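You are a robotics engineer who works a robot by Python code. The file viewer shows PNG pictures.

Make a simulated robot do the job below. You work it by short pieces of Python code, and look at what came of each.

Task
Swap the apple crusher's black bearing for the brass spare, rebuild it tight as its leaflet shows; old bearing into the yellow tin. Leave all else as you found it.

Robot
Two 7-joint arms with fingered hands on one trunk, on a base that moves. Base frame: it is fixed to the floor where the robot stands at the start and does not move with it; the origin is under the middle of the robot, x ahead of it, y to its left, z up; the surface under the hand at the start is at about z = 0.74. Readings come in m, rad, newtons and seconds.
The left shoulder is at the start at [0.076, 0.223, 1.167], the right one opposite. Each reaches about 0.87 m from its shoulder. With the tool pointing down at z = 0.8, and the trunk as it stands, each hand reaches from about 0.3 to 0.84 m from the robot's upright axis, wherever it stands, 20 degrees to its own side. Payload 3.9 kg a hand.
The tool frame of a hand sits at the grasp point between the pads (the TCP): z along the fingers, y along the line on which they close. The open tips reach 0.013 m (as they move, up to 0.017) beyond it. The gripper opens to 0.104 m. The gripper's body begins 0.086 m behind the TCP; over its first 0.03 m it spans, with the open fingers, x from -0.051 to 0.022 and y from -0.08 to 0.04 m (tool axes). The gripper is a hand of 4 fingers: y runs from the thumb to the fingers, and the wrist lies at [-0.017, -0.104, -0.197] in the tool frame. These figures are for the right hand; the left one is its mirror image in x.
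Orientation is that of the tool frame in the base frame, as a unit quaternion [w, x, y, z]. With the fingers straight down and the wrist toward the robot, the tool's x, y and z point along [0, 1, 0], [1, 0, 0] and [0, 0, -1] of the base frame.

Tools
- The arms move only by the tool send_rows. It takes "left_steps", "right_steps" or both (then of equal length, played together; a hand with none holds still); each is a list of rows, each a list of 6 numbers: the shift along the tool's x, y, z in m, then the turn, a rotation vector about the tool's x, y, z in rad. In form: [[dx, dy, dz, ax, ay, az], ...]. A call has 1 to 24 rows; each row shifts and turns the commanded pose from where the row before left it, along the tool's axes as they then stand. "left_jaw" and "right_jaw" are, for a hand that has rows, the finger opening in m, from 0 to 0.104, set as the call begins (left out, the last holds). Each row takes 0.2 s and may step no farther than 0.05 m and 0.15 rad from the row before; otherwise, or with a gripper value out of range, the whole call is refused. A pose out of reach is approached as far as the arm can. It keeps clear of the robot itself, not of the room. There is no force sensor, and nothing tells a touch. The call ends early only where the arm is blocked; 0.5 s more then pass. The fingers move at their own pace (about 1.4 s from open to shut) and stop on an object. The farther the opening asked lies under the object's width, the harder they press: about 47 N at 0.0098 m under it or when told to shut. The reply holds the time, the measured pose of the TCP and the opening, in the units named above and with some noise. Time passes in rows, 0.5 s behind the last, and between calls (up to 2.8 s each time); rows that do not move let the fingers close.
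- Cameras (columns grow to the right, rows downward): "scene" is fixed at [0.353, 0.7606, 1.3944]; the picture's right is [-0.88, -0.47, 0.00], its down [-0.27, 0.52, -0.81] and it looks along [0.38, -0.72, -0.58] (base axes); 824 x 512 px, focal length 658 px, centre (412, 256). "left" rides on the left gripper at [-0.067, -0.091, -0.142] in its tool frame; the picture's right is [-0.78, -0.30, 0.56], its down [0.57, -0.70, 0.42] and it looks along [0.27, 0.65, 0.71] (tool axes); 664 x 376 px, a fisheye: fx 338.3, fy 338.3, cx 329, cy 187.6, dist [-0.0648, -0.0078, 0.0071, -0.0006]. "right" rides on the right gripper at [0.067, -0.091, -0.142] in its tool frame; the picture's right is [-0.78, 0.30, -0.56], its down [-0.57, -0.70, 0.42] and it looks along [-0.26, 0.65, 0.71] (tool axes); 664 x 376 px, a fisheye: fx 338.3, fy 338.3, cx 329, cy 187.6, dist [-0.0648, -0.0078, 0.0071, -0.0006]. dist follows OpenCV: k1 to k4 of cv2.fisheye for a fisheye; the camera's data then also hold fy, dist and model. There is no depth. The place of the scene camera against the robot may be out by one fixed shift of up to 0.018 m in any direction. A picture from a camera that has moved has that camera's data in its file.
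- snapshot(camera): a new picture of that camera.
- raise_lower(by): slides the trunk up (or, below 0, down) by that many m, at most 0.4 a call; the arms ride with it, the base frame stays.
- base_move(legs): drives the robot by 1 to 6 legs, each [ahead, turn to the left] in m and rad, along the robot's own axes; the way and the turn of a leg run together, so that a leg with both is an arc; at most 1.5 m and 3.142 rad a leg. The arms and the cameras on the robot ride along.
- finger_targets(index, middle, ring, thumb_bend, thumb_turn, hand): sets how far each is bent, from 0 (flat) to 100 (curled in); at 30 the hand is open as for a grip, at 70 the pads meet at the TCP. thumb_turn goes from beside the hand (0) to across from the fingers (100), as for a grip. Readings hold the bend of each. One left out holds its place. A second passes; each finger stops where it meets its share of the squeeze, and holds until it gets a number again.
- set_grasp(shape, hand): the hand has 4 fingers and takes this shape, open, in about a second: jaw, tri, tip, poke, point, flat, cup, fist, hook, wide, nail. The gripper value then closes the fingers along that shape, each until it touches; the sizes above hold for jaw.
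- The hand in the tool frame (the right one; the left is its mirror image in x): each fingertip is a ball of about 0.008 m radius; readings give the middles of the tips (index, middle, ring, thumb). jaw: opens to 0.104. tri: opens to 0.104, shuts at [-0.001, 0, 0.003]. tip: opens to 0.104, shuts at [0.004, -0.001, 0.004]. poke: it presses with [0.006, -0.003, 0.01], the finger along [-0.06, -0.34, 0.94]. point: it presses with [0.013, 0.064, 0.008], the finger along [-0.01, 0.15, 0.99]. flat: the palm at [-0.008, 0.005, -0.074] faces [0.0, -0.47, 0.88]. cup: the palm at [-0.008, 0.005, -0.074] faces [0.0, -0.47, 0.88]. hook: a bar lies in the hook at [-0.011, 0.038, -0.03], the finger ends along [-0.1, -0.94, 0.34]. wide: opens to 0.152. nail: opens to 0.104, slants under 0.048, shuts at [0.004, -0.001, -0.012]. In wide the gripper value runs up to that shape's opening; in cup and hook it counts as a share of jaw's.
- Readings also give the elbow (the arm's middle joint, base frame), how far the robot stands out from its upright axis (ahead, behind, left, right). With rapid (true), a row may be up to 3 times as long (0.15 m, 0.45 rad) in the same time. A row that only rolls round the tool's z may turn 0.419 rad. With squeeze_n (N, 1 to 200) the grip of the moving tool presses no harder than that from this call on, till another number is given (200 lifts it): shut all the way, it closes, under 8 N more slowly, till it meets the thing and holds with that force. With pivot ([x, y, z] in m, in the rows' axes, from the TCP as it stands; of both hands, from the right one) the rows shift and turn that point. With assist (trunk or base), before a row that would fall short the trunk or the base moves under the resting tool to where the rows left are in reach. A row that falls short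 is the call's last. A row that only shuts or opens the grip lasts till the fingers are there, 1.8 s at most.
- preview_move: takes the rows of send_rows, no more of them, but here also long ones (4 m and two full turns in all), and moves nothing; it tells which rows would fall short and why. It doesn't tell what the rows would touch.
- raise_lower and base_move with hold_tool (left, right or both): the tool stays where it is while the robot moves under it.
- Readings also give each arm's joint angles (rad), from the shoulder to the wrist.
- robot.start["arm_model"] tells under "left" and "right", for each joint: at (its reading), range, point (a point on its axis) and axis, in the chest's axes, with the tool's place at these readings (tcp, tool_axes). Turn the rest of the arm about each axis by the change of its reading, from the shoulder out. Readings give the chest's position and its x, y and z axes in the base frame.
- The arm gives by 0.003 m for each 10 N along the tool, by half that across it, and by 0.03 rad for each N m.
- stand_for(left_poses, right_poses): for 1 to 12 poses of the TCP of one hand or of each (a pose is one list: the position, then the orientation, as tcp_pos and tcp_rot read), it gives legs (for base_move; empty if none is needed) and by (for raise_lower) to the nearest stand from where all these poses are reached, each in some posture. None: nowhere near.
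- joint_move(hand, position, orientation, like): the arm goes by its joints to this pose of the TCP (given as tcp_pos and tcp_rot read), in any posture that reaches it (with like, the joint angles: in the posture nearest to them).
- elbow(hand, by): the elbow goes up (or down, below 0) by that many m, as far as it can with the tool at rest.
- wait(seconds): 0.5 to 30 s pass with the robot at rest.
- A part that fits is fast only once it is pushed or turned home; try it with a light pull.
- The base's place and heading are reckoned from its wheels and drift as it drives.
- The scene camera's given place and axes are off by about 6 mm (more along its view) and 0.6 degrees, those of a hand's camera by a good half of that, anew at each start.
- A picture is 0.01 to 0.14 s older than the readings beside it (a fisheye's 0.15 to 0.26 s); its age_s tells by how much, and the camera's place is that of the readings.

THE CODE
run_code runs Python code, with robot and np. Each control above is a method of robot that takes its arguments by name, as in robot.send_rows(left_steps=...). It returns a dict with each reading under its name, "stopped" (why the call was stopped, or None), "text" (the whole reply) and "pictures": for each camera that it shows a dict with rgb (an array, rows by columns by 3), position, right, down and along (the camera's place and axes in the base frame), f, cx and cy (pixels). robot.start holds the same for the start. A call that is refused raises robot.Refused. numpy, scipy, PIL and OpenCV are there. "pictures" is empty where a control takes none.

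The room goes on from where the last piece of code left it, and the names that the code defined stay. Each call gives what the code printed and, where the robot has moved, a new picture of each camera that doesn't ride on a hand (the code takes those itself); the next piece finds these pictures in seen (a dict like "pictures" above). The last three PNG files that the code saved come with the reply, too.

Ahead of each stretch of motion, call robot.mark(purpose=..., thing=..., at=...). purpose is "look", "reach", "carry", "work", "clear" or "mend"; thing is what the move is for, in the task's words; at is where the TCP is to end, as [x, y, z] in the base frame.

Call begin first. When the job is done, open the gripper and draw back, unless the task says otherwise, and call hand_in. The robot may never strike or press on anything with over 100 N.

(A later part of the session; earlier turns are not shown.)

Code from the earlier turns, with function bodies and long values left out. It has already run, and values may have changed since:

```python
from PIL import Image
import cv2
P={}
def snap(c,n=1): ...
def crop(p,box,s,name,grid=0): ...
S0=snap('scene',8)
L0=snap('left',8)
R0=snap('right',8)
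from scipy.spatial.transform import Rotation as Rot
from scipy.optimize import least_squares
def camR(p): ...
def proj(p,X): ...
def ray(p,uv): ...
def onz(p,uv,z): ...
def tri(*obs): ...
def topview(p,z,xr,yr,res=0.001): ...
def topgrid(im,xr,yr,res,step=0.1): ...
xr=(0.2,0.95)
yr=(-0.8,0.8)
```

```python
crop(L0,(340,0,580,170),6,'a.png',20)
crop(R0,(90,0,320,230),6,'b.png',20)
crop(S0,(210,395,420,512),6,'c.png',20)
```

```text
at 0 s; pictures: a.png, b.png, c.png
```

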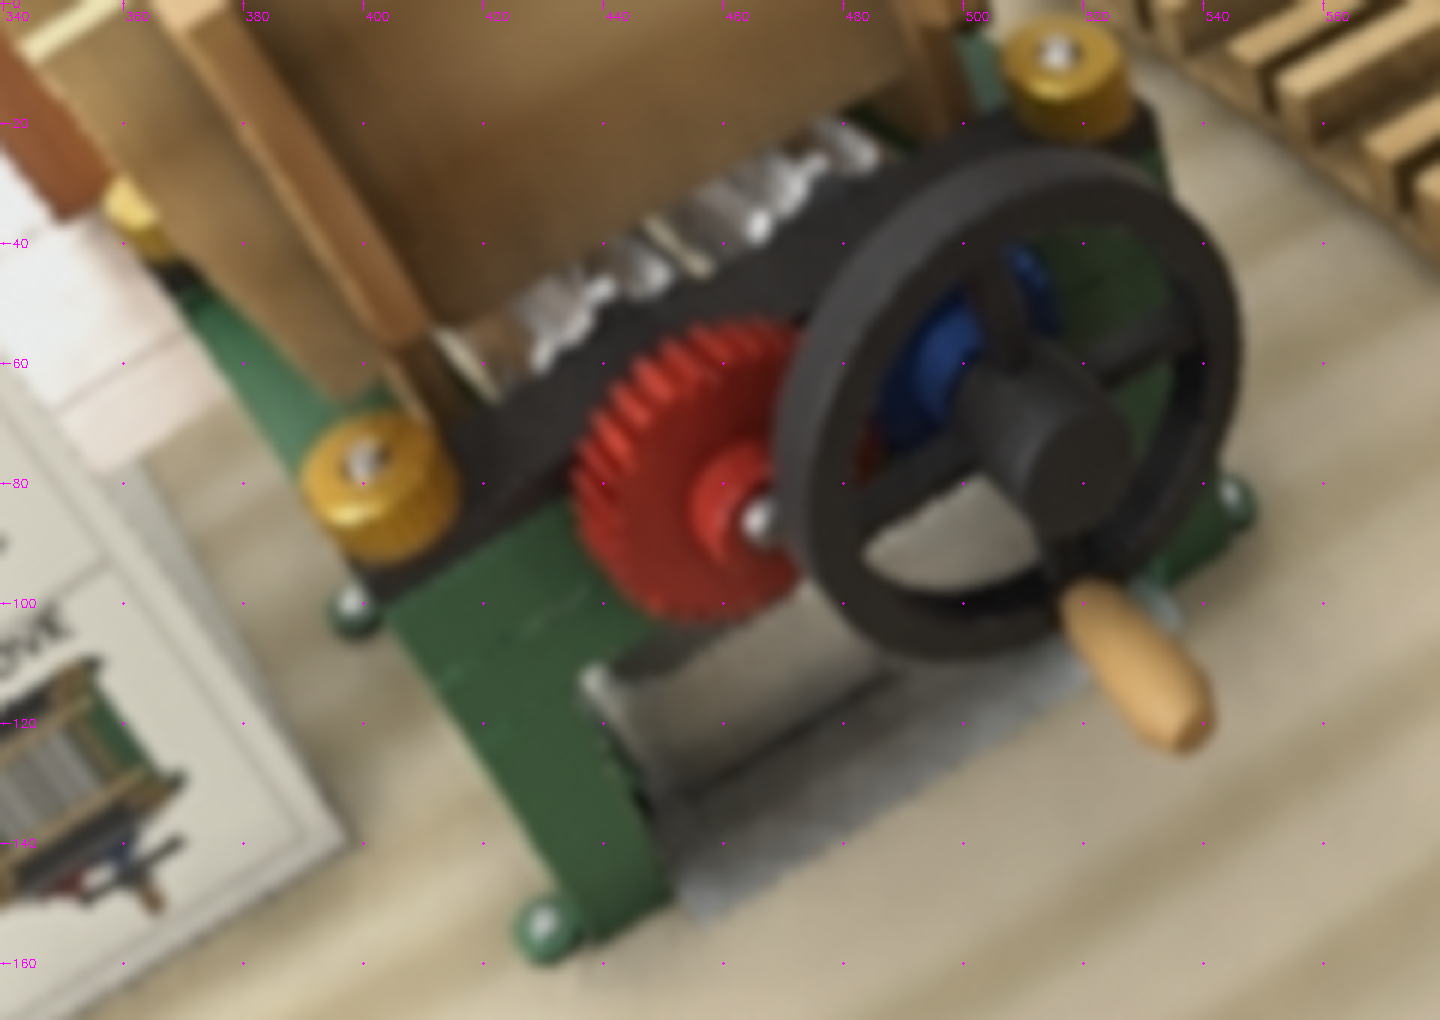

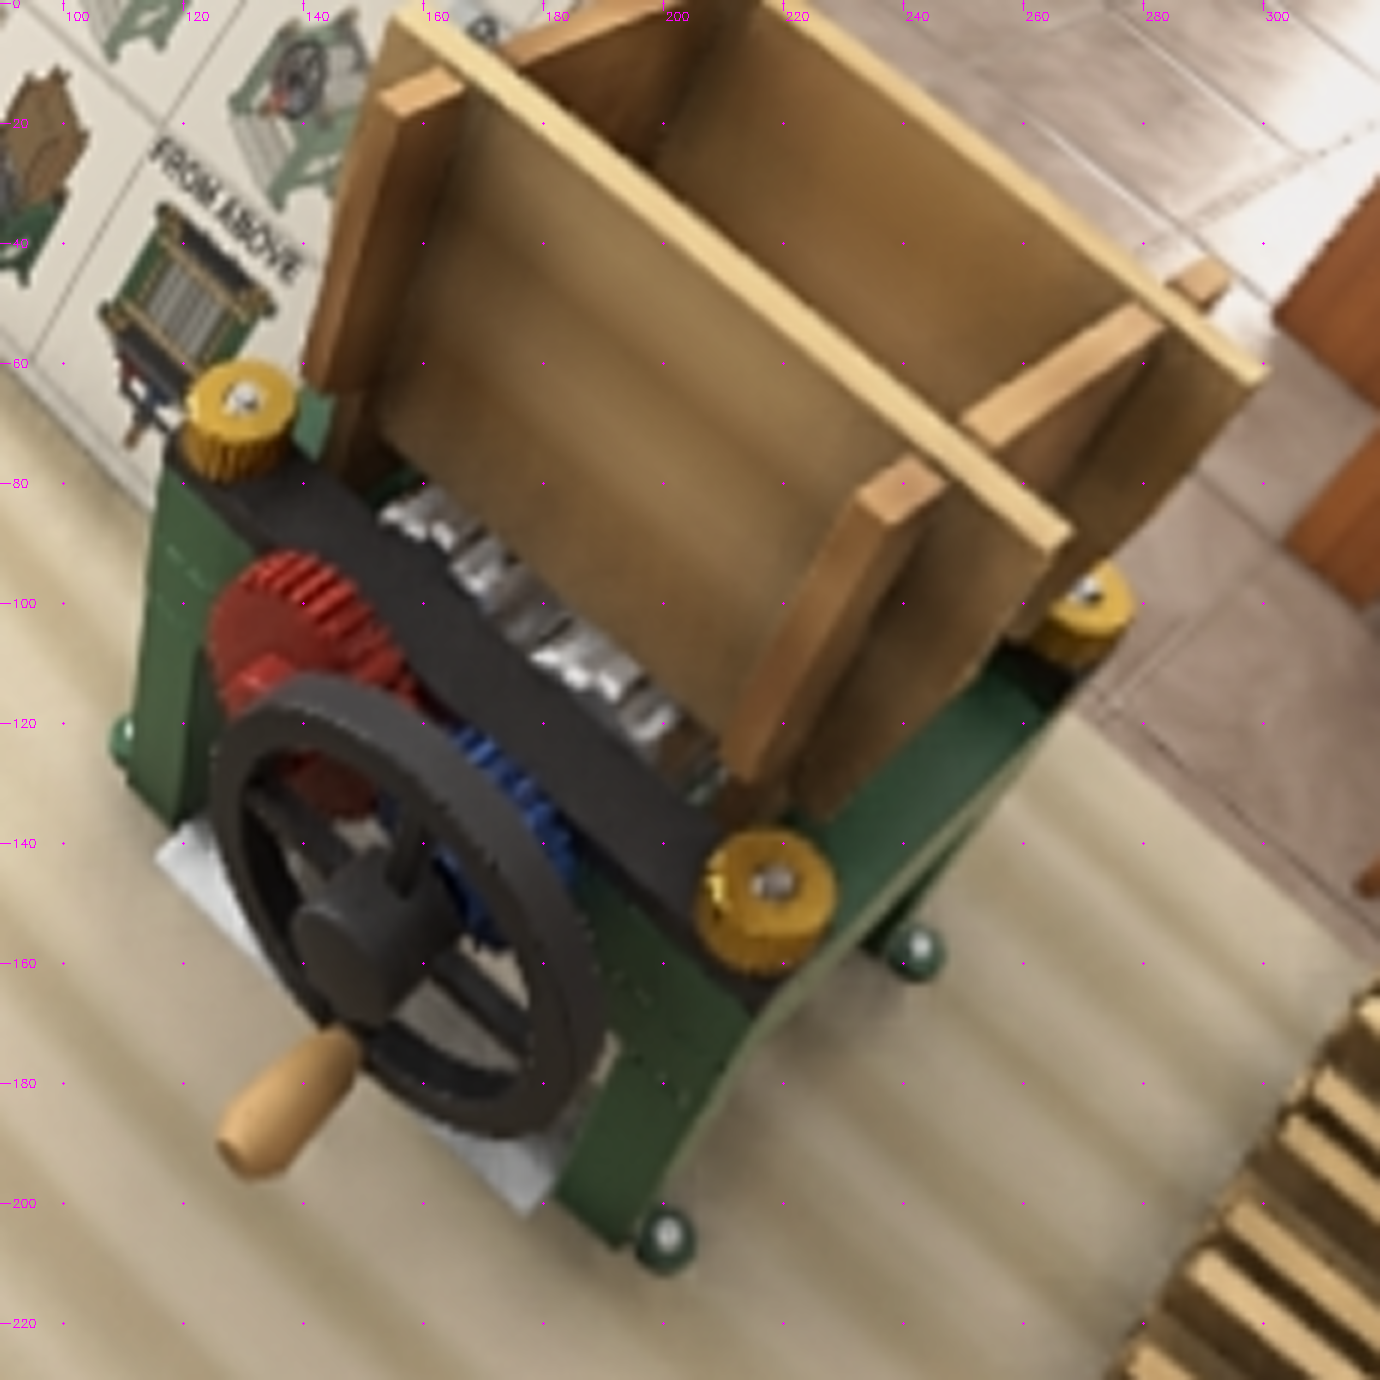

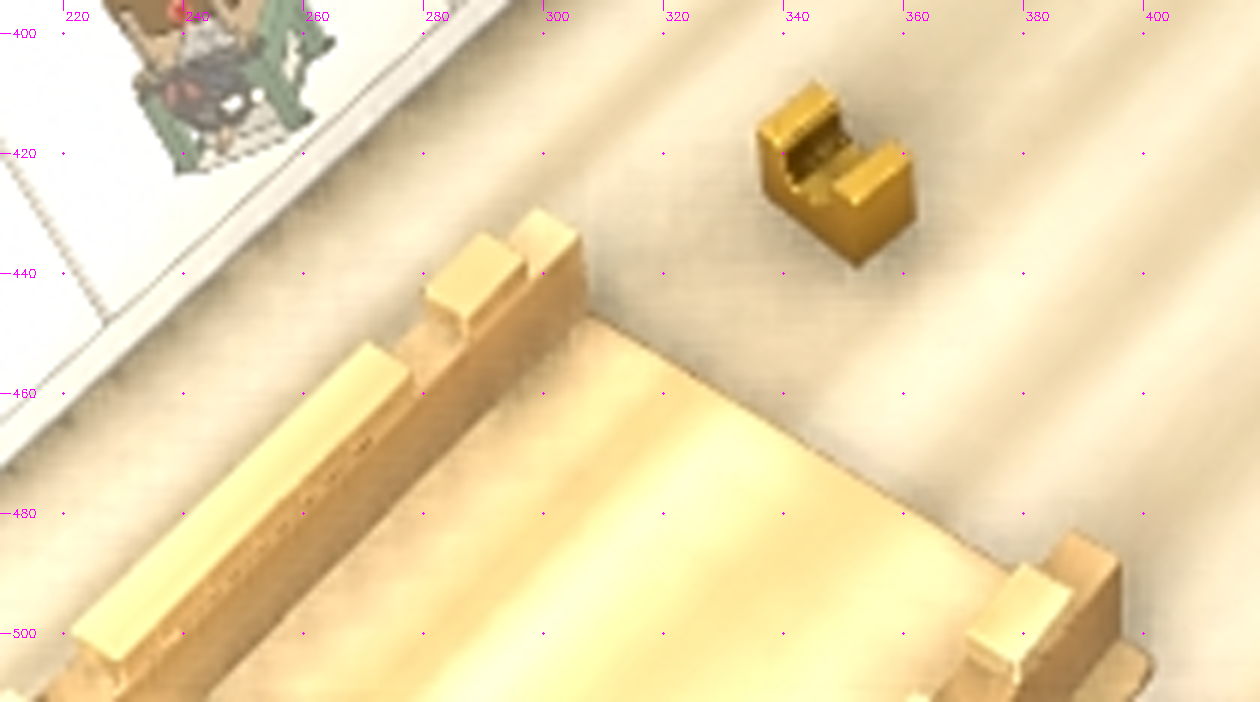

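```python
def cs(x,y): return (x/5+335-.5,y/5+90-.5)
def cl(x,y): return (x/6+340-.5,y/6-.5)
def cr(x,y): return (x/6+90-.5,y/6-.5)
OBS0={
'studFL':[(S0,cs(498,693)),(L0,cl(368,462)),(R0,cr(243,398))],
'studFR':[(S0,cs(790,447)),(L0,cl(1058,52)),(R0,cr(775,882))],
'footFL':[(S0,cs(447,1135)),(L0,cl(545,922)),(R0,cr(128,733))],
'footFR':[(L0,cl(1232,495)),(R0,cr(668,1235))],
'handle':[(S0,cs(945,835)),(L0,cl(1188,730)),(R0,cr(243,1155))],
'fbR_front':[(S0,cs(767,147)),(R0,cr(1050,553))],
'fbR_back':[(S0,cs(749,138)),(R0,cr(1074,531))],
'bbR_front':[(S0,cs(545,85)),(R0,cr(1252,385))],
'fbL_front':[(S0,cs(437,375)),(R0,cr(392,8))],
'eR_fr':[(S0,cs(793,186)),(R0,cr(890,524))],
'eR_fl':[(S0,cs(778,196)),(R0,cr(858,490))],
'eL_fl':[(S0,cs(545,366)),(R0,cr(380,98))],
'eL_fr':[(S0,cs(560,353)),(R0,cr(400,118))],
'hub':[(L0,cl(1082,478)),(R0,cr(340,962))],
'redshaft':[(S0,cs(712,733)),(L0,cl(765,522))],
}
for k,o in OBS0.items(): print(k,*tri(*o))
```

```text
studFL [0.6813 0.0611 0.884 ] [[3.8, 3.0], [-1.9, 0.8], [3.8, -2.8]]
studFR [ 0.6652 -0.1156  0.8814] [[3.3, 1.9], [-1.4, 1.2], [3.7, -3.0]]
footFL [0.6814 0.0832 0.7355] [[5.3, 3.6], [-1.4, 0.6], [3.8, -3.7]]
footFR [ 0.6527 -0.1357  0.7375] [[1.0, 0.9], [0.4, -1.2]]
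handle [ 0.5765 -0.0452  0.8018] [[5.1, 3.0], [-1.4, -0.6], [3.4, -4.2]]
fbR_front [ 0.687  -0.1227  0.9769] [[1.0, 1.6], [1.8, -1.8]]
fbR_back [ 0.6936 -0.1235  0.9785] [[0.8, 1.4], [1.5, -1.6]]
bbR_front [ 0.7667 -0.1308  0.9788] [[0.5, 1.1], [1.1, -1.0]]
fbL_front [0.702  0.0676 0.9829] [[1.6, 2.4], [2.1, -2.3]]
eR_fr [ 0.6676 -0.0971  0.978 ] [[1.3, 2.0], [2.2, -2.4]]
eR_fl [ 0.669  -0.0883  0.9783] [[1.2, 1.8], [2.0, -2.2]]
eL_fl [0.6798 0.047  0.9811] [[1.8, 2.7], [2.5, -2.8]]
eL_fr [0.6787 0.0393 0.9813] [[2.0, 2.9], [2.8, -3.1]]
hub [ 0.5964 -0.047   0.8548] [[1.0, 0.8], [0.4, -1.1]]
redshaft [0.6438 0.0017 0.849 ] [[0.9, 1.6], [-1.0, -2.2]]
at 0 s; pictures: none, as the robot has not moved
```

```python
AM=robot.start['arm_model']
def fk(hand,q,chest=np.array([0,0,1.167]),full=False):
    m=AM[hand]; R=np.eye(3); t=np.zeros(3); pts=[];axs=[]
    for i in range(7):
        a=np.array(m['axis'][i]); a/=np.linalg.norm(a); p=np.array(m['point'][i])
        pts.append(R@p+t+chest); axs.append(R@a)
        Ri=Rot.from_rotvec(a*(q[i]-m['at'][i])).as_matrix()
        t=R@(p-Ri@p)+t; R=R@Ri
    P=R@np.array(m['tcp'])+t+chest; Rt=R@np.array(m['tool_axes']).T
    return (P,Rt,np.array(pts),np.array(axs)) if full else (P,Rt)
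def ik(hand,P,R,q0,chest=np.array([0,0,1.167]),margin=0.05,it=60):
    rg=np.array(AM[hand]['range']); lo=rg[:,0]+margin; hi=rg[:,1]-margin; q=np.clip(np.array(q0,float),lo,hi)
    for k in range(it):
        p,r,pts,axs=fk(hand,q,chest,True)
        e=np.r_[P-p,0.3*Rot.from_matrix(R@r.T).as_rotvec()]
        if np.linalg.norm(e)<2e-4: break
        J=np.vstack([np.cross(axs,p-pts).T,0.3*axs.T]); free=np.ones(7,bool)
        for _ in range(3):
            Jf=J*free; dq=Jf.T@np.linalg.solve(Jf@Jf.T+1e-4*np.eye(6),e)
            bad=((q+dq<lo)&(q<=lo+1e-6))|((q+dq>hi)&(q>=hi-1e-6))
            if not bad.any(): break
            free&=~bad
        s=min(1,0.3/max(1e-9,np.abs(dq).max())); q=np.clip(q+s*dq,lo,hi)
    return q,np.linalg.norm(e)
RD=np.array([[0,1,0],[1,0,0],[0,0,-1.]]).T
def Rz(d): return Rot.from_euler('z',d,degrees=True).as_matrix()
def Ry(d): return Rot.from_euler('y',d,degrees=True).as_matrix()
def Rx(d): return Rot.from_euler('x',d,degrees=True).as_matrix()
def yawrange(hand,P,chest):
    q0,e=ik(hand,P,RD,AM['left']['at'] if hand=='left' else np.array(AM['left']['at'])*[1,1,1,1,1,1,1],chest,it=200)
    if e>1e-3: return None
    out=[]
    for s in(-1,1):
        q=q0;a=0
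        while abs(a)<270:
            q2,e=ik(hand,P,Rz(a+5*s)@RD,q,chest)
            if e>1e-3: break
            q=q2;a+=5*s
        out.append(a)
    return out
print(fk('right',AM['left']['at']))
nuts={'FL':[.681,.061,.875],'FR':[.665,-.116,.875],'BL':[.79,.05,.875],'BR':[.775,-.127,.875]}
for bx in(0,0.08,0.15):
  for dz in (0,0.1):
    print(bx,dz,{(h[0],k):yawrange(h,np.array(v),np.array([bx,0,1.167+dz])) for k,v in nuts.items() for h in (['left'] if k[1]=='L' else ['right'])})
for i in range(3): 
    p=robot.snapshot(camera='left')['pictures']['left']; print(p['position'],p['along'],p['right'])
print(onz(S0,(690,283),0))
```

```text
(array([ 0.4765, -0.1672,  0.9873]), array([[ 0.0001,  1.    ,  0.0002],
       [ 1.    , -0.0001, -0.0001],
       [-0.0001,  0.0002, -1.    ]]))
0 0 {('l', 'FL'): [-100, 90], ('r', 'FR'): [-110, 115], ('l', 'BL'): [-35, 25], ('r', 'BR'): [-55, 50]}
0 0.1 {('l', 'FL'): [-85, 75], ('r', 'FR'): [-95, 95], ('l', 'BL'): None, ('r', 'BR'): [-35, 30]}
0.08 0 {('l', 'FL'): [-165, 75], ('r', 'FR'): [-80, 220], ('l', 'BL'): [-85, 75], ('r', 'BR'): [-95, 95]}
0.08 0.1 {('l', 'FL'): [-135, 120], ('r', 'FR'): [-115, 170], ('l', 'BL'): [-70, 60], ('r', 'BR'): [-80, 80]}
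0.15 0 {('l', 'FL'): [-240, 60], ('r', 'FR'): [-70, 240], ('l', 'BL'): [-125, 110], ('r', 'BR'): [-95, 145]}
0.15 0.1 {('l', 'FL'): [-235, 85], ('r', 'FR'): [-90, 235], ('l', 'BL'): [-110, 95], ('r', 'BR'): [-120, 125]}
[0.3855 0.0984 1.131 ] [ 0.6481  0.2656 -0.7138] [-0.2973 -0.7747 -0.5581]
[0.3855 0.0984 1.131 ] [ 0.6481  0.2656 -0.7138] [-0.2973 -0.7747 -0.5581]
[0.3855 0.0984 1.131 ] [ 0.6481  0.2656 -0.7138] [-0.2973 -0.7747 -0.5581]
[ 0.3419 -1.2641  0.    ]
at 0 s; pictures: none, as the robot has not moved
```

```python
LOG=[]
def q2R(q): return Rot.from_quat([q[1],q[2],q[3],q[0]]).as_matrix()
def R2q(R):
    q=Rot.from_matrix(R).as_quat(); return [float(q[3]),float(q[0]),float(q[1]),float(q[2])]
def pose(r,h): return np.array(r[h+'_tcp_pos'],float),q2R(r[h+'_tcp_rot'])
robot.mark(purpose='reach',thing='apple crusher',at=[0.608,0.166,0.987])
last=robot.base_move(legs=[[0.13,0.0]])
print(last['text'])
PICS={'S0':S0,'L0':L0,'R0':R0}
for k,h in(('L0','left'),('R0','right')): PICS[k]['read']=robot.start; PICS[k]['hand']=h
def shot(c,name):
    p=snap(c,1); p['read']=last; p['hand']=c; PICS[name]=p; return p
L1=shot('left','L1'); R1=shot('right','R1'); S1=shot('scene','S1')
print(np.abs(snap('left')['rgb'].astype(int)-L1['rgb']).mean())
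def big(p,name,s=2): Image.fromarray(cv2.resize(p['rgb'],None,fx=s,fy=s,interpolation=cv2.INTER_CUBIC)).save(name)
big(L1,'a.png'); big(R1,'b.png')
```

```text
time_s: 1.9
left_tcp_pos: [0.6024, 0.1684, 0.9865]
left_tcp_rot: [0.0, 0.706, 0.708, 0.0]
left_opening: 0.1037
left_shape: jaw
left_bend: [30.0, 30.0, 30.0, 30.0, 98.0]
left_fingertips: [[-0.0122, 0.0583, 0.0031], [0.0113, 0.06, 0.0044], [0.0355, 0.0595, -0.001], [-0.0003, -0.0597, 0.0016]]
left_joint angles: [0.29, 0.199, -0.302, 2.388, 0.033, -1.993, 0.44]
left_elbow: [0.3101, 0.2658, 0.9001]
right_tcp_pos: [0.6197, -0.2056, 1.0779]
right_tcp_rot: [-0.001, 0.706, 0.708, 0.001]
right_opening: 0.1037
right_shape: jaw
right_bend: [30.0, 30.0, 30.0, 30.0, 98.0]
right_fingertips: [[0.0119, 0.0594, 0.0025], [-0.0108, 0.0602, 0.0046], [-0.0353, 0.06, -0.0001], [-0.0003, -0.0602, 0.0009]]
right_joint angles: [0.572, 1.136, -0.23, 2.438, 1.005, -1.745, 1.014]
right_elbow: [0.3427, -0.4655, 1.0908]
trunk travel left (down, up): [-0.619, 0.321]
robot x, y, heading: [0.1282, 0.0014, 0.006]
stands out: [0.57, 0.235, 0.331, 0.543]
chest position: [0.1276, 0.0003, 1.1658]
chest axes: [[1.0, 0.0033, 0.0007], [-0.0033, 1.0, 0.0001], [-0.0007, -0.0001, 1.0]]
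3.870180188840468
at 2 s; pictures: scene, a.png, b.png
```

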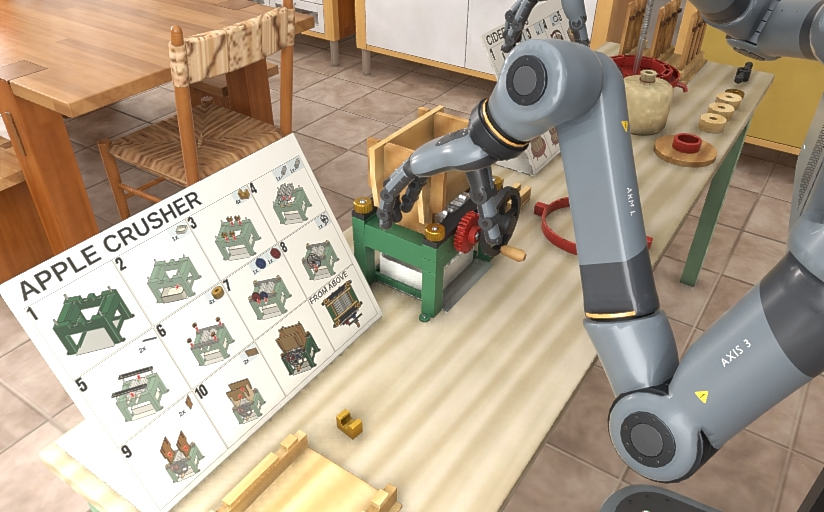

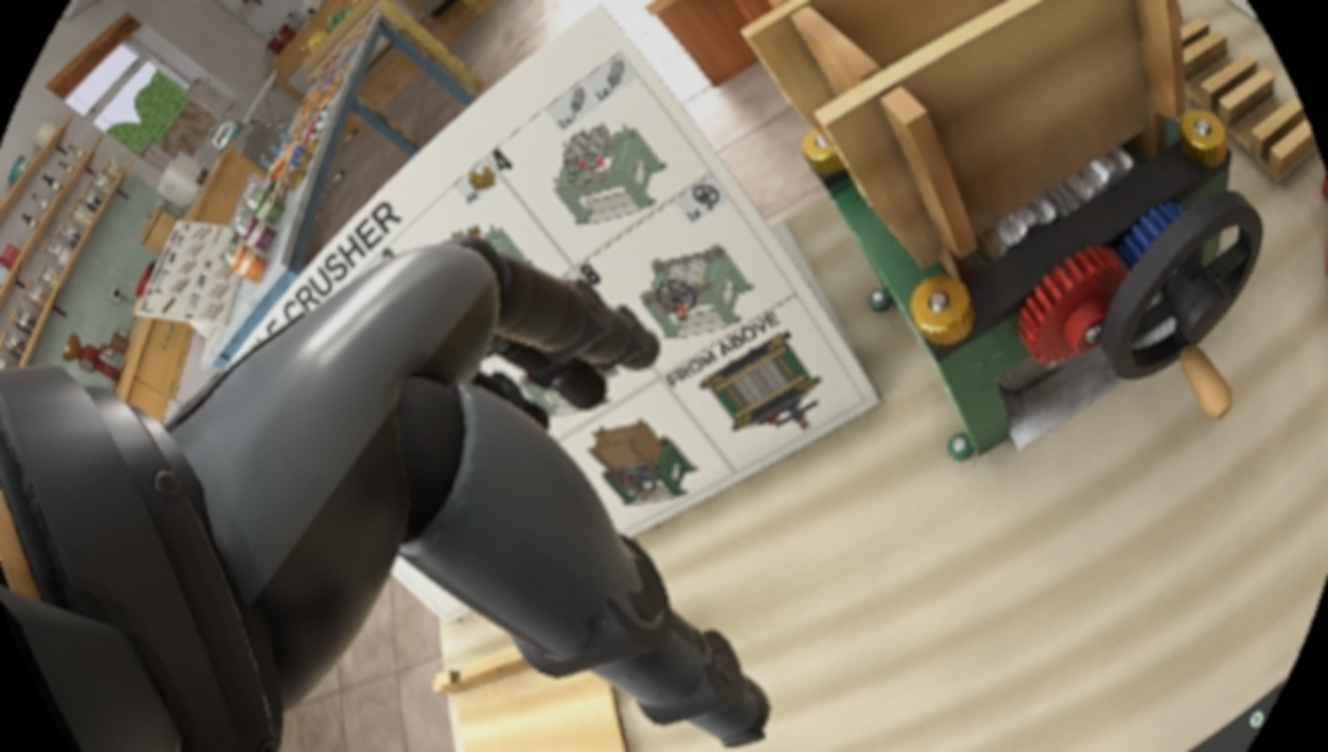

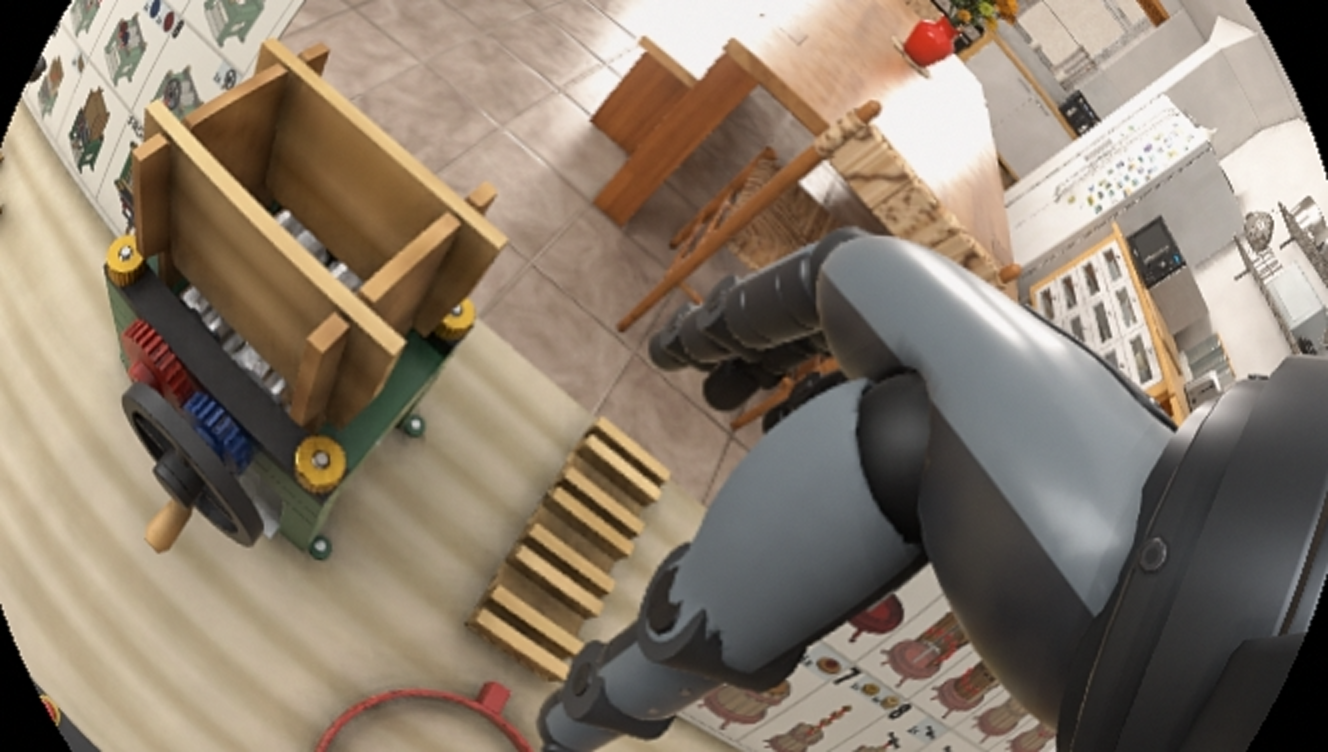

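```python
def shot(c,name,n=6):
    p=snap(c,n); p['read']=last; p['hand']=c; PICS[name]=p; return p
L1=shot('left','L1'); R1=shot('right','R1'); S1=shot('scene','S1')
crop(L1,(365,0,645,240),5,'a.png',20)
crop(R1,(40,10,270,290),5,'b.png',20)
crop(S1,(335,90,545,335),5,'c.png',20)
for k in('L0','L1','R0','R1'):
    p=PICS[k]; P_,R_=pose(p['read'],p['hand']); print(k,R_.T@(p['position']-P_),(camR(p)@R_).round(4).tolist())
```

```text
L0 [-0.0676 -0.0925 -0.1442] [[-0.7747, -0.2973, 0.5581], [0.5739, -0.7012, 0.4231], [0.2656, 0.6481, 0.7138]]
L1 [-0.0681 -0.0908 -0.1431] [[-0.7753, -0.2949, 0.5585], [0.5728, -0.7008, 0.4252], [0.266, 0.6496, 0.7122]]
R0 [ 0.0652 -0.0897 -0.145 ] [[-0.7762, 0.2955, -0.557], [-0.5723, -0.701, 0.4255], [-0.2648, 0.649, 0.7132]]
R1 [ 0.0643 -0.0897 -0.1432] [[-0.7743, 0.2966, -0.5589], [-0.5742, -0.7006, 0.4236], [-0.266, 0.6489, 0.7128]]
at 2 s; pictures: a.png, b.png, c.png
```

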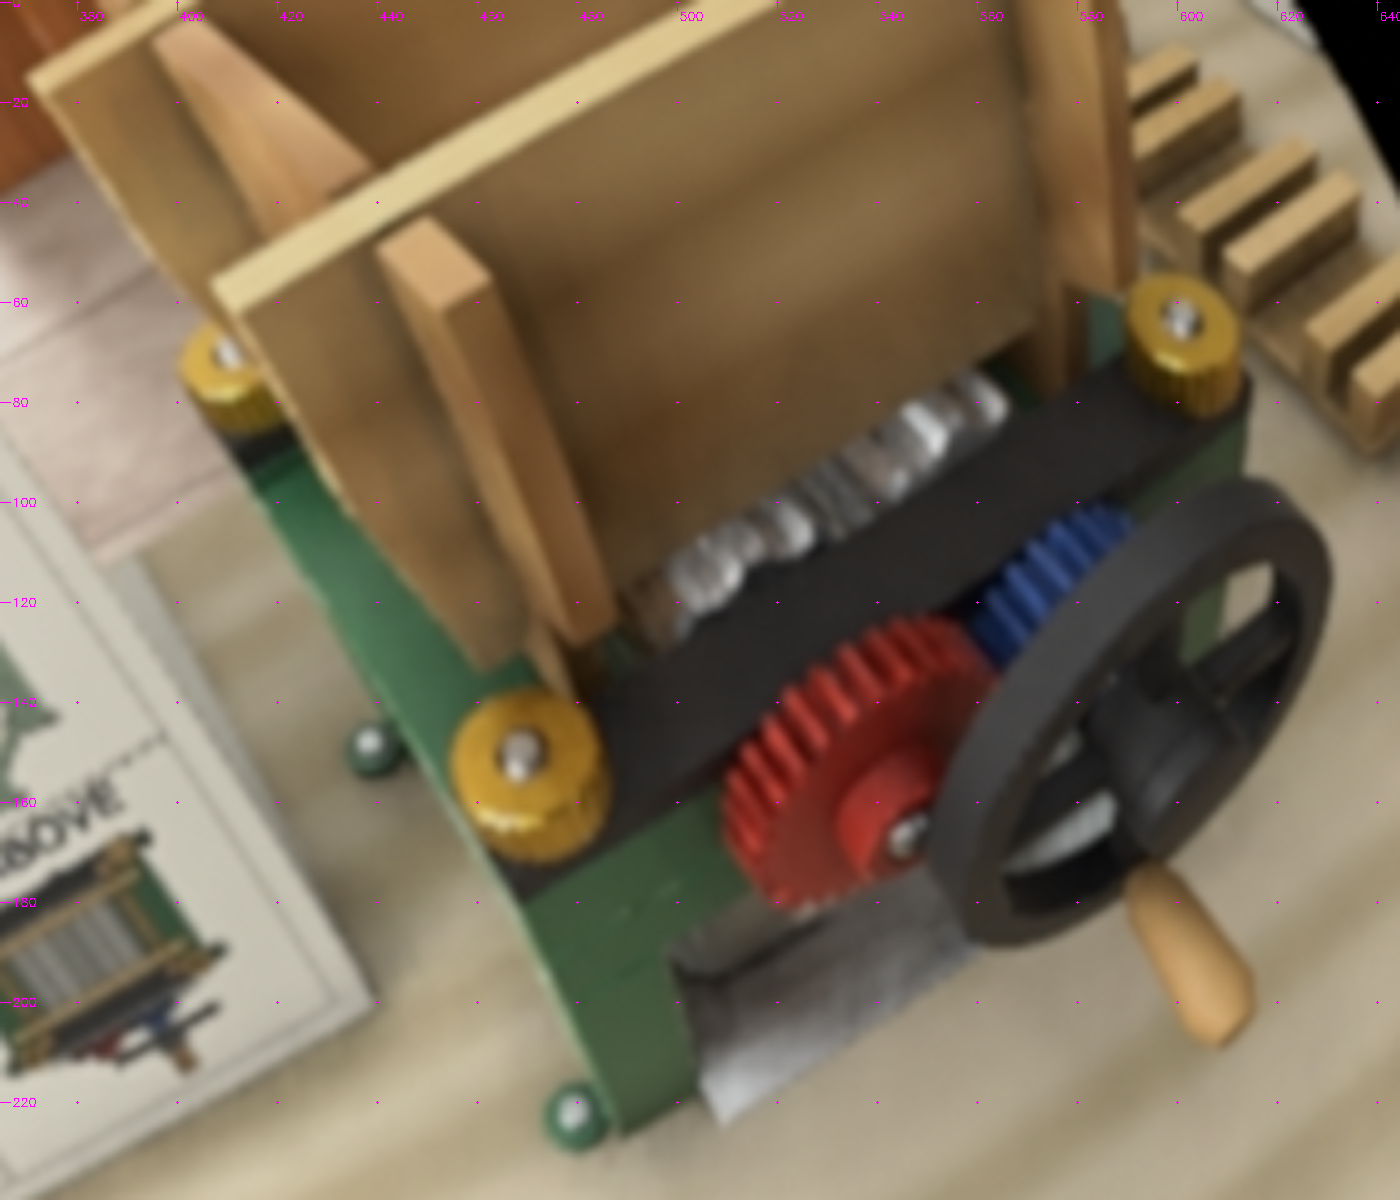

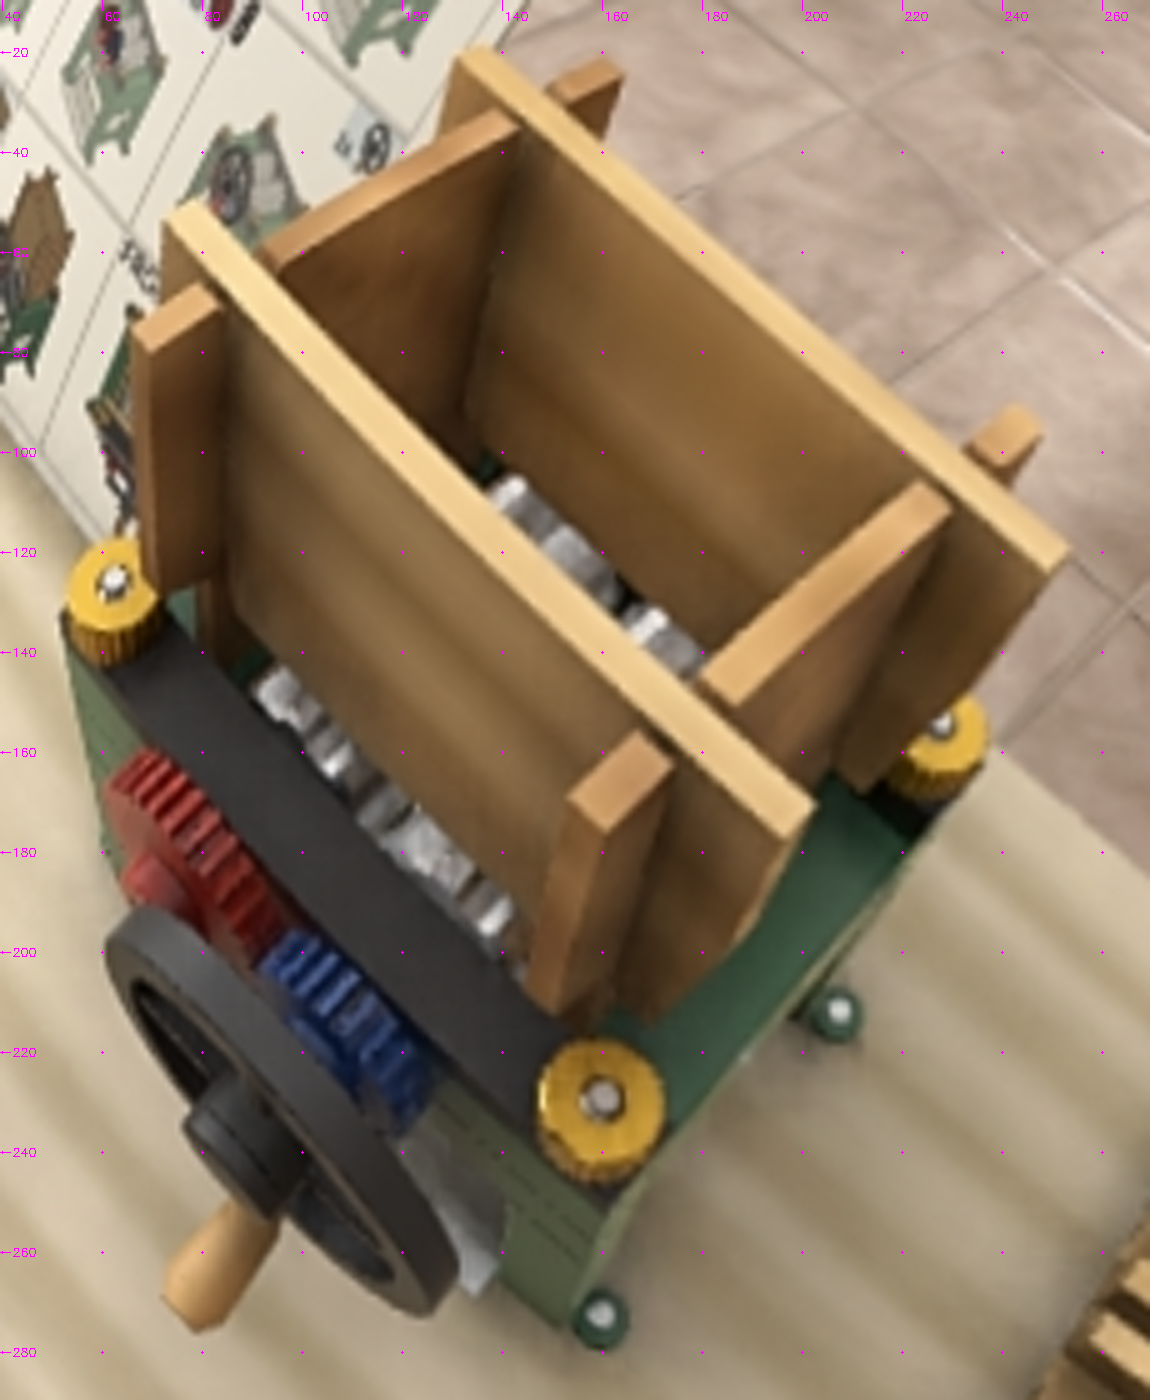

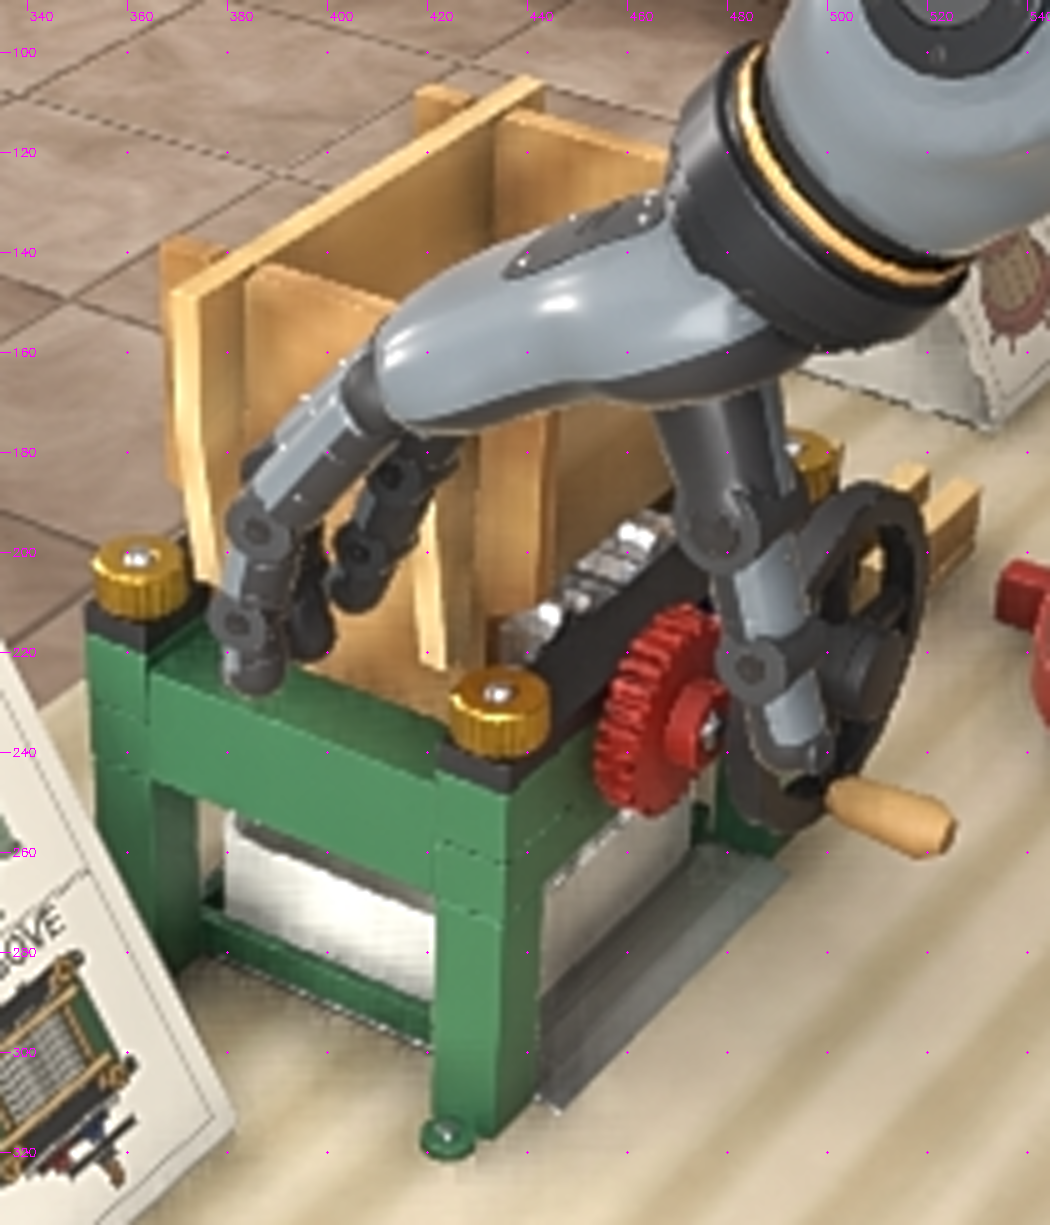

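```python
OBS=[]  # (pic,name,uv,sigma)
def add(pic,org,s,d,sig=0.6):
    for k,v in d.items():
        OBS[:]=[o for o in OBS if not(o[0]==pic and o[1]==k)]
        OBS.append((pic,k,np.array([v[0]/s+org[0]-.5,v[1]/s+org[1]-.5]),v[2] if len(v)>2 else sig))
add('S0',(335,90),5,dict(studFL=(498,693),studFR=(790,447),studBL=(137,558),footFL=(447,1135),
 sFL_o=(437,378),sFL_i=(411,368),sFR_o=(767,146),sFR_i=(749,138),sBL_i=(196,299),sBL_o=(171,291),sBR_i=(545,85),sBR_o=(528,76),
 eFL_o=(545,366),eFL_i=(560,353),eBL_o=(160,246),eBL_i=(177,236),eFR_i=(778,195),eFR_o=(794,186),eBR_i=(415,93),eBR_o=(430,85),red=(712,733,1.2)))
add('L0',(340,0),6,dict(studFL=(368,462),studFR=(1058,52),footFL=(545,922),footFR=(1232,495),footBL=(352,602),hub=(1082,478,1),red=(765,522,1.2)))
add('R0',(90,0),6,dict(studFL=(243,398),studFR=(775,882),studBR=(1088,592),footFL=(128,733,1),footFR=(668,1235),footBR=(920,945),
 sFR_o=(1050,553),sFR_i=(1074,531),sBR_i=(1252,385),sBR_o=(1269,371),eFR_i=(858,490),eFR_o=(890,524),eBR_i=(1208,256),eBR_o=(1229,278),eFL_o=(380,98),eFL_i=(400,118),hub=(340,962,1)))
add('L1',(365,0),5,dict(studFL=(522,752),studFR=(1181,318),studBL=(232,352),footFL=(574,1111),footBL=(370,741),sFL_o=(238,314),sFL_i=(212,286),sBL_o=(26,76),sBL_i=(46,100),eFL_o=(443,312),eFL_i=(491,280),red=(910,838,1.2)))
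add('R1',(40,10),5,dict(studFL=(114,580),studFR=(602,1098),studBR=(941,722),footFR=(601,1316),footBR=(840,1011),
 sFL_o=(163,221),sFL_i=(193,199),sFR_o=(783,840),sFR_i=(817,804),sBL_i=(457,58),sBL_o=(479,44),sBR_i=(1047,575),sBR_o=(1071,550),
 eFL_o=(131,325),eFL_i=(150,352),eBL_o=(606,58),eBL_i=(625,74),eFR_i=(568,797),eFR_o=(604,832),eBR_i=(1019,403),eBR_o=(1043,428)))
PRE={'L0','R0'}
CAL={'left':np.zeros(6),'right':np.zeros(6),'scene':np.zeros(6),'odo':np.zeros(3)}
def fix(name,cal=None):
    cal=cal or CAL
    p=PICS[name] if isinstance(name,str) else name; c=cal[p.get('hand','scene')]; R=camR(p); pos=p['position']+R.T@c[:3]; R=Rot.from_rotvec(c[3:]).as_matrix()@R
    if isinstance(name,str) and name in PRE:
        o=cal['odo']; Q=Rz(np.degrees(o[2])); pos=Q@pos+[o[0],o[1],0]; R=R@Q.T
    d=dict(p); d.update(position=pos,right=R[0],down=R[1],along=R[2]); return d
MP=dict(cx=.73,cy=-.033,psi=-.1,sa=.055,sb=.089,sz=.883,fa=.06,fb=.11,fz=.745,hx=0.,hy=0.,so=.044,si=.036,sl=.095,st=.98,ew=.065,eo=.073,ei=.064,et=.98)
def modelpts(m):
    d={}
    for n,(a,b) in dict(FL=(-1,1),FR=(-1,-1),BL=(1,1),BR=(1,-1)).items():
        d['stud'+n]=(a*m['sa'],b*m['sb'],m['sz']); d['foot'+n]=(a*m['fa'],b*m['fb'],m['fz'])
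        for t in 'oi':
            d['s'+n+'_'+t]=(m['hx']+a*m['s'+t],m['hy']+b*m['sl'],m['st']); d['e'+n+'_'+t]=(m['hx']+a*m['ew'],m['hy']+b*m['e'+t],m['et'])
    Q=Rz(np.degrees(m['psi'])); return {k:Q@np.array(v)+[m['cx'],m['cy'],0] for k,v in d.items()}
FREE={}; TIPOBS=[]; EXTRA=[]
def BA(verbose=True):
    global CAL,MP
    mk=list(MP); names=sorted({o[1] for o in OBS}-set(modelpts(MP)))
    names=[n for n in names if sum(o[1]==n for o in OBS)>1]
    for n in names:
        if n not in FREE: FREE[n]=tri(*[(fix(o[0]),o[2]) for o in OBS if o[1]==n])[0]
    x0=np.r_[CAL['left'],CAL['right'],CAL['scene'],CAL['odo'],[MP[k] for k in mk],np.concatenate([FREE[n] for n in names])]
    ob=[o for o in OBS if o[1] in names or o[1] in modelpts(MP)]
    pics=sorted({o[0] for o in ob}|{o[0] for o in TIPOBS})
    def un(x):
        cal={'left':x[:6],'right':x[6:12],'scene':x[12:18],'odo':x[18:21]}; m=dict(zip(mk,x[21:21+len(mk)]))
        fr=dict(zip(names,x[21+len(mk):].reshape(-1,3))); return cal,m,fr
    idx={p:[o for o in ob if o[0]==p] for p in pics}
    def res(x):
        cal,m,fr=un(x); pts=modelpts(m); pts.update(fr); r=[]
        for p in pics:
            c=fix(p,cal); oo=idx[p]
            if oo: r.append(((proj(c,np.array([pts[o[1]] for o in oo]))-np.array([o[2] for o in oo]))/np.array([o[3] for o in oo])[:,None]).ravel())
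            for t in TIPOBS:
                if t[0]==p: r.append((proj(c,t[1])-t[2])/t[3])
        r+=[cal['left']/([.003]*3+[.005]*3),cal['right']/([.003]*3+[.005]*3),cal['scene']/([.012]*3+[.01]*3),cal['odo']/[.004,.004,.005]]
        for f in EXTRA: r.append(np.atleast_1d(f(pts,m)))
        return np.concatenate(r)
    s=least_squares(res,x0,loss='soft_l1',x_scale=0.01)
    CAL,MP,fr=un(s.x); FREE.update(fr)
    if verbose:
        sd=np.sqrt(np.diag(np.linalg.pinv(s.jac.T@s.jac)))
        for k in CAL: print(k,CAL[k])
        print({k:(round(v,4),round(sd[21+i],4)) for i,(k,v) in enumerate(MP.items())})
        pts=modelpts(MP); pts.update(FREE)
        for p in pics:
            e=[(o[1],(proj(fix(p),pts[o[1]])-o[2])) for o in idx[p]]
            if e: print(p,len(e),'rms %.2f'%np.sqrt(np.mean([x[1]@x[1] for x in e])),[(n,v.round(1).tolist()) for n,v in e if np.linalg.norm(v)>1.5])
BA(); print(FREE)
def tips(p,h=None):
    h=h or p['hand']; P_,R_=pose(p['read'],h); return np.array(p['read'][h+'_fingertips'])@R_.T+P_
def ballpts(c,X,r):
    d=X-c['position']; d/=np.linalg.norm(d); a=np.cross(d,[0,0,1.]); a/=np.linalg.norm(a); b=np.cross(d,a); t=np.linspace(0,2*np.pi,25)
    return X+r*(np.outer(np.cos(t),a)+np.outer(np.sin(t),b))
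def over(name,box,s,out,lines=(),pts=(),gain=1.0,gamma=1.0):
    c=fix(name); x0,y0,x1,y1=box
    im=cv2.resize(c['rgb'][y0:y1,x0:x1],None,fx=s,fy=s,interpolation=cv2.INTER_CUBIC)
    im=np.ascontiguousarray((255*np.clip(gain*(im/255.)**gamma,0,1)).astype(np.uint8))
    T=lambda X:((proj(c,X)-[x0,y0]+.5)*s)
    for L in lines: cv2.polylines(im,[(T(np.array(L))*16).astype(np.int32)],False,(0,255,255),1,cv2.LINE_AA,4)
    for X in pts: cv2.drawMarker(im,tuple(int(v) for v in T(np.array(X))),(255,0,255),cv2.MARKER_CROSS,9,1)
    if out: Image.fromarray(im).save(out)
    return im
over('L1',(220,130,420,376),4,'a.png',[ballpts(fix('L1'),t,.008) for t in tips(L1)],gamma=.6)
over('R1',(240,130,440,376),4,'b.png',[ballpts(fix('R1'),t,.008) for t in tips(R1)],gamma=.6)
over('S1',(360,170,530,270),6,'c.png',[ballpts(fix('S1'),t,.008) for t in tips(S1,'left')],gamma=.8);
```

```text
left [ 0.0003 -0.0013 -0.0032  0.0024 -0.0039 -0.0017]
right [-0.0023 -0.0009  0.0027 -0.0037 -0.0049 -0.0034]
scene [ 0.0185  0.0015 -0.0115 -0.0005  0.      0.0108]
odo [-0.0032  0.0021 -0.0004]
{'cx': (np.float64(0.7231), np.float64(0.0047)), 'cy': (np.float64(-0.0332), np.float64(0.0028)), 'psi': (np.float64(-0.1018), np.float64(0.0043)), 'sa': (np.float64(0.0644), np.float64(0.0011)), 'sb': (np.float64(0.0862), np.float64(0.0013)), 'sz': (np.float64(0.8917), np.float64(0.0054)), 'fa': (np.float64(0.0646), np.float64(0.0011)), 'fb': (np.float64(0.1075), np.float64(0.0017)), 'fz': (np.float64(0.7432), np.float64(0.0074)), 'hx': (np.float64(-0.0007), np.float64(0.0006)), 'hy': (np.float64(-0.0004), np.float64(0.0004)), 'so': (np.float64(0.0443), np.float64(0.0007)), 'si': (np.float64(0.0358), np.float64(0.0006)), 'sl': (np.float64(0.092), np.float64(0.0014)), 'st': (np.float64(0.9877), np.float64(0.0042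)), 'ew': (np.float64(0.0648), np.float64(0.001)), 'eo': (np.float64(0.0699), np.float64(0.0011)), 'ei': (np.float64(0.0619), np.float64(0.001)), 'et': (np.float64(0.9877), np.float64(0.0042))}
L0 7 rms 0.63 []
L1 12 rms 0.55 []
R0 17 rms 0.61 []
R1 21 rms 0.48 []
S0 21 rms 0.43 []
{'hub': array([ 0.5918, -0.0464,  0.8585]), 'red': array([0.6234, 0.0061, 0.8621])}
at 2 s; pictures: a.png, b.png, c.png
```

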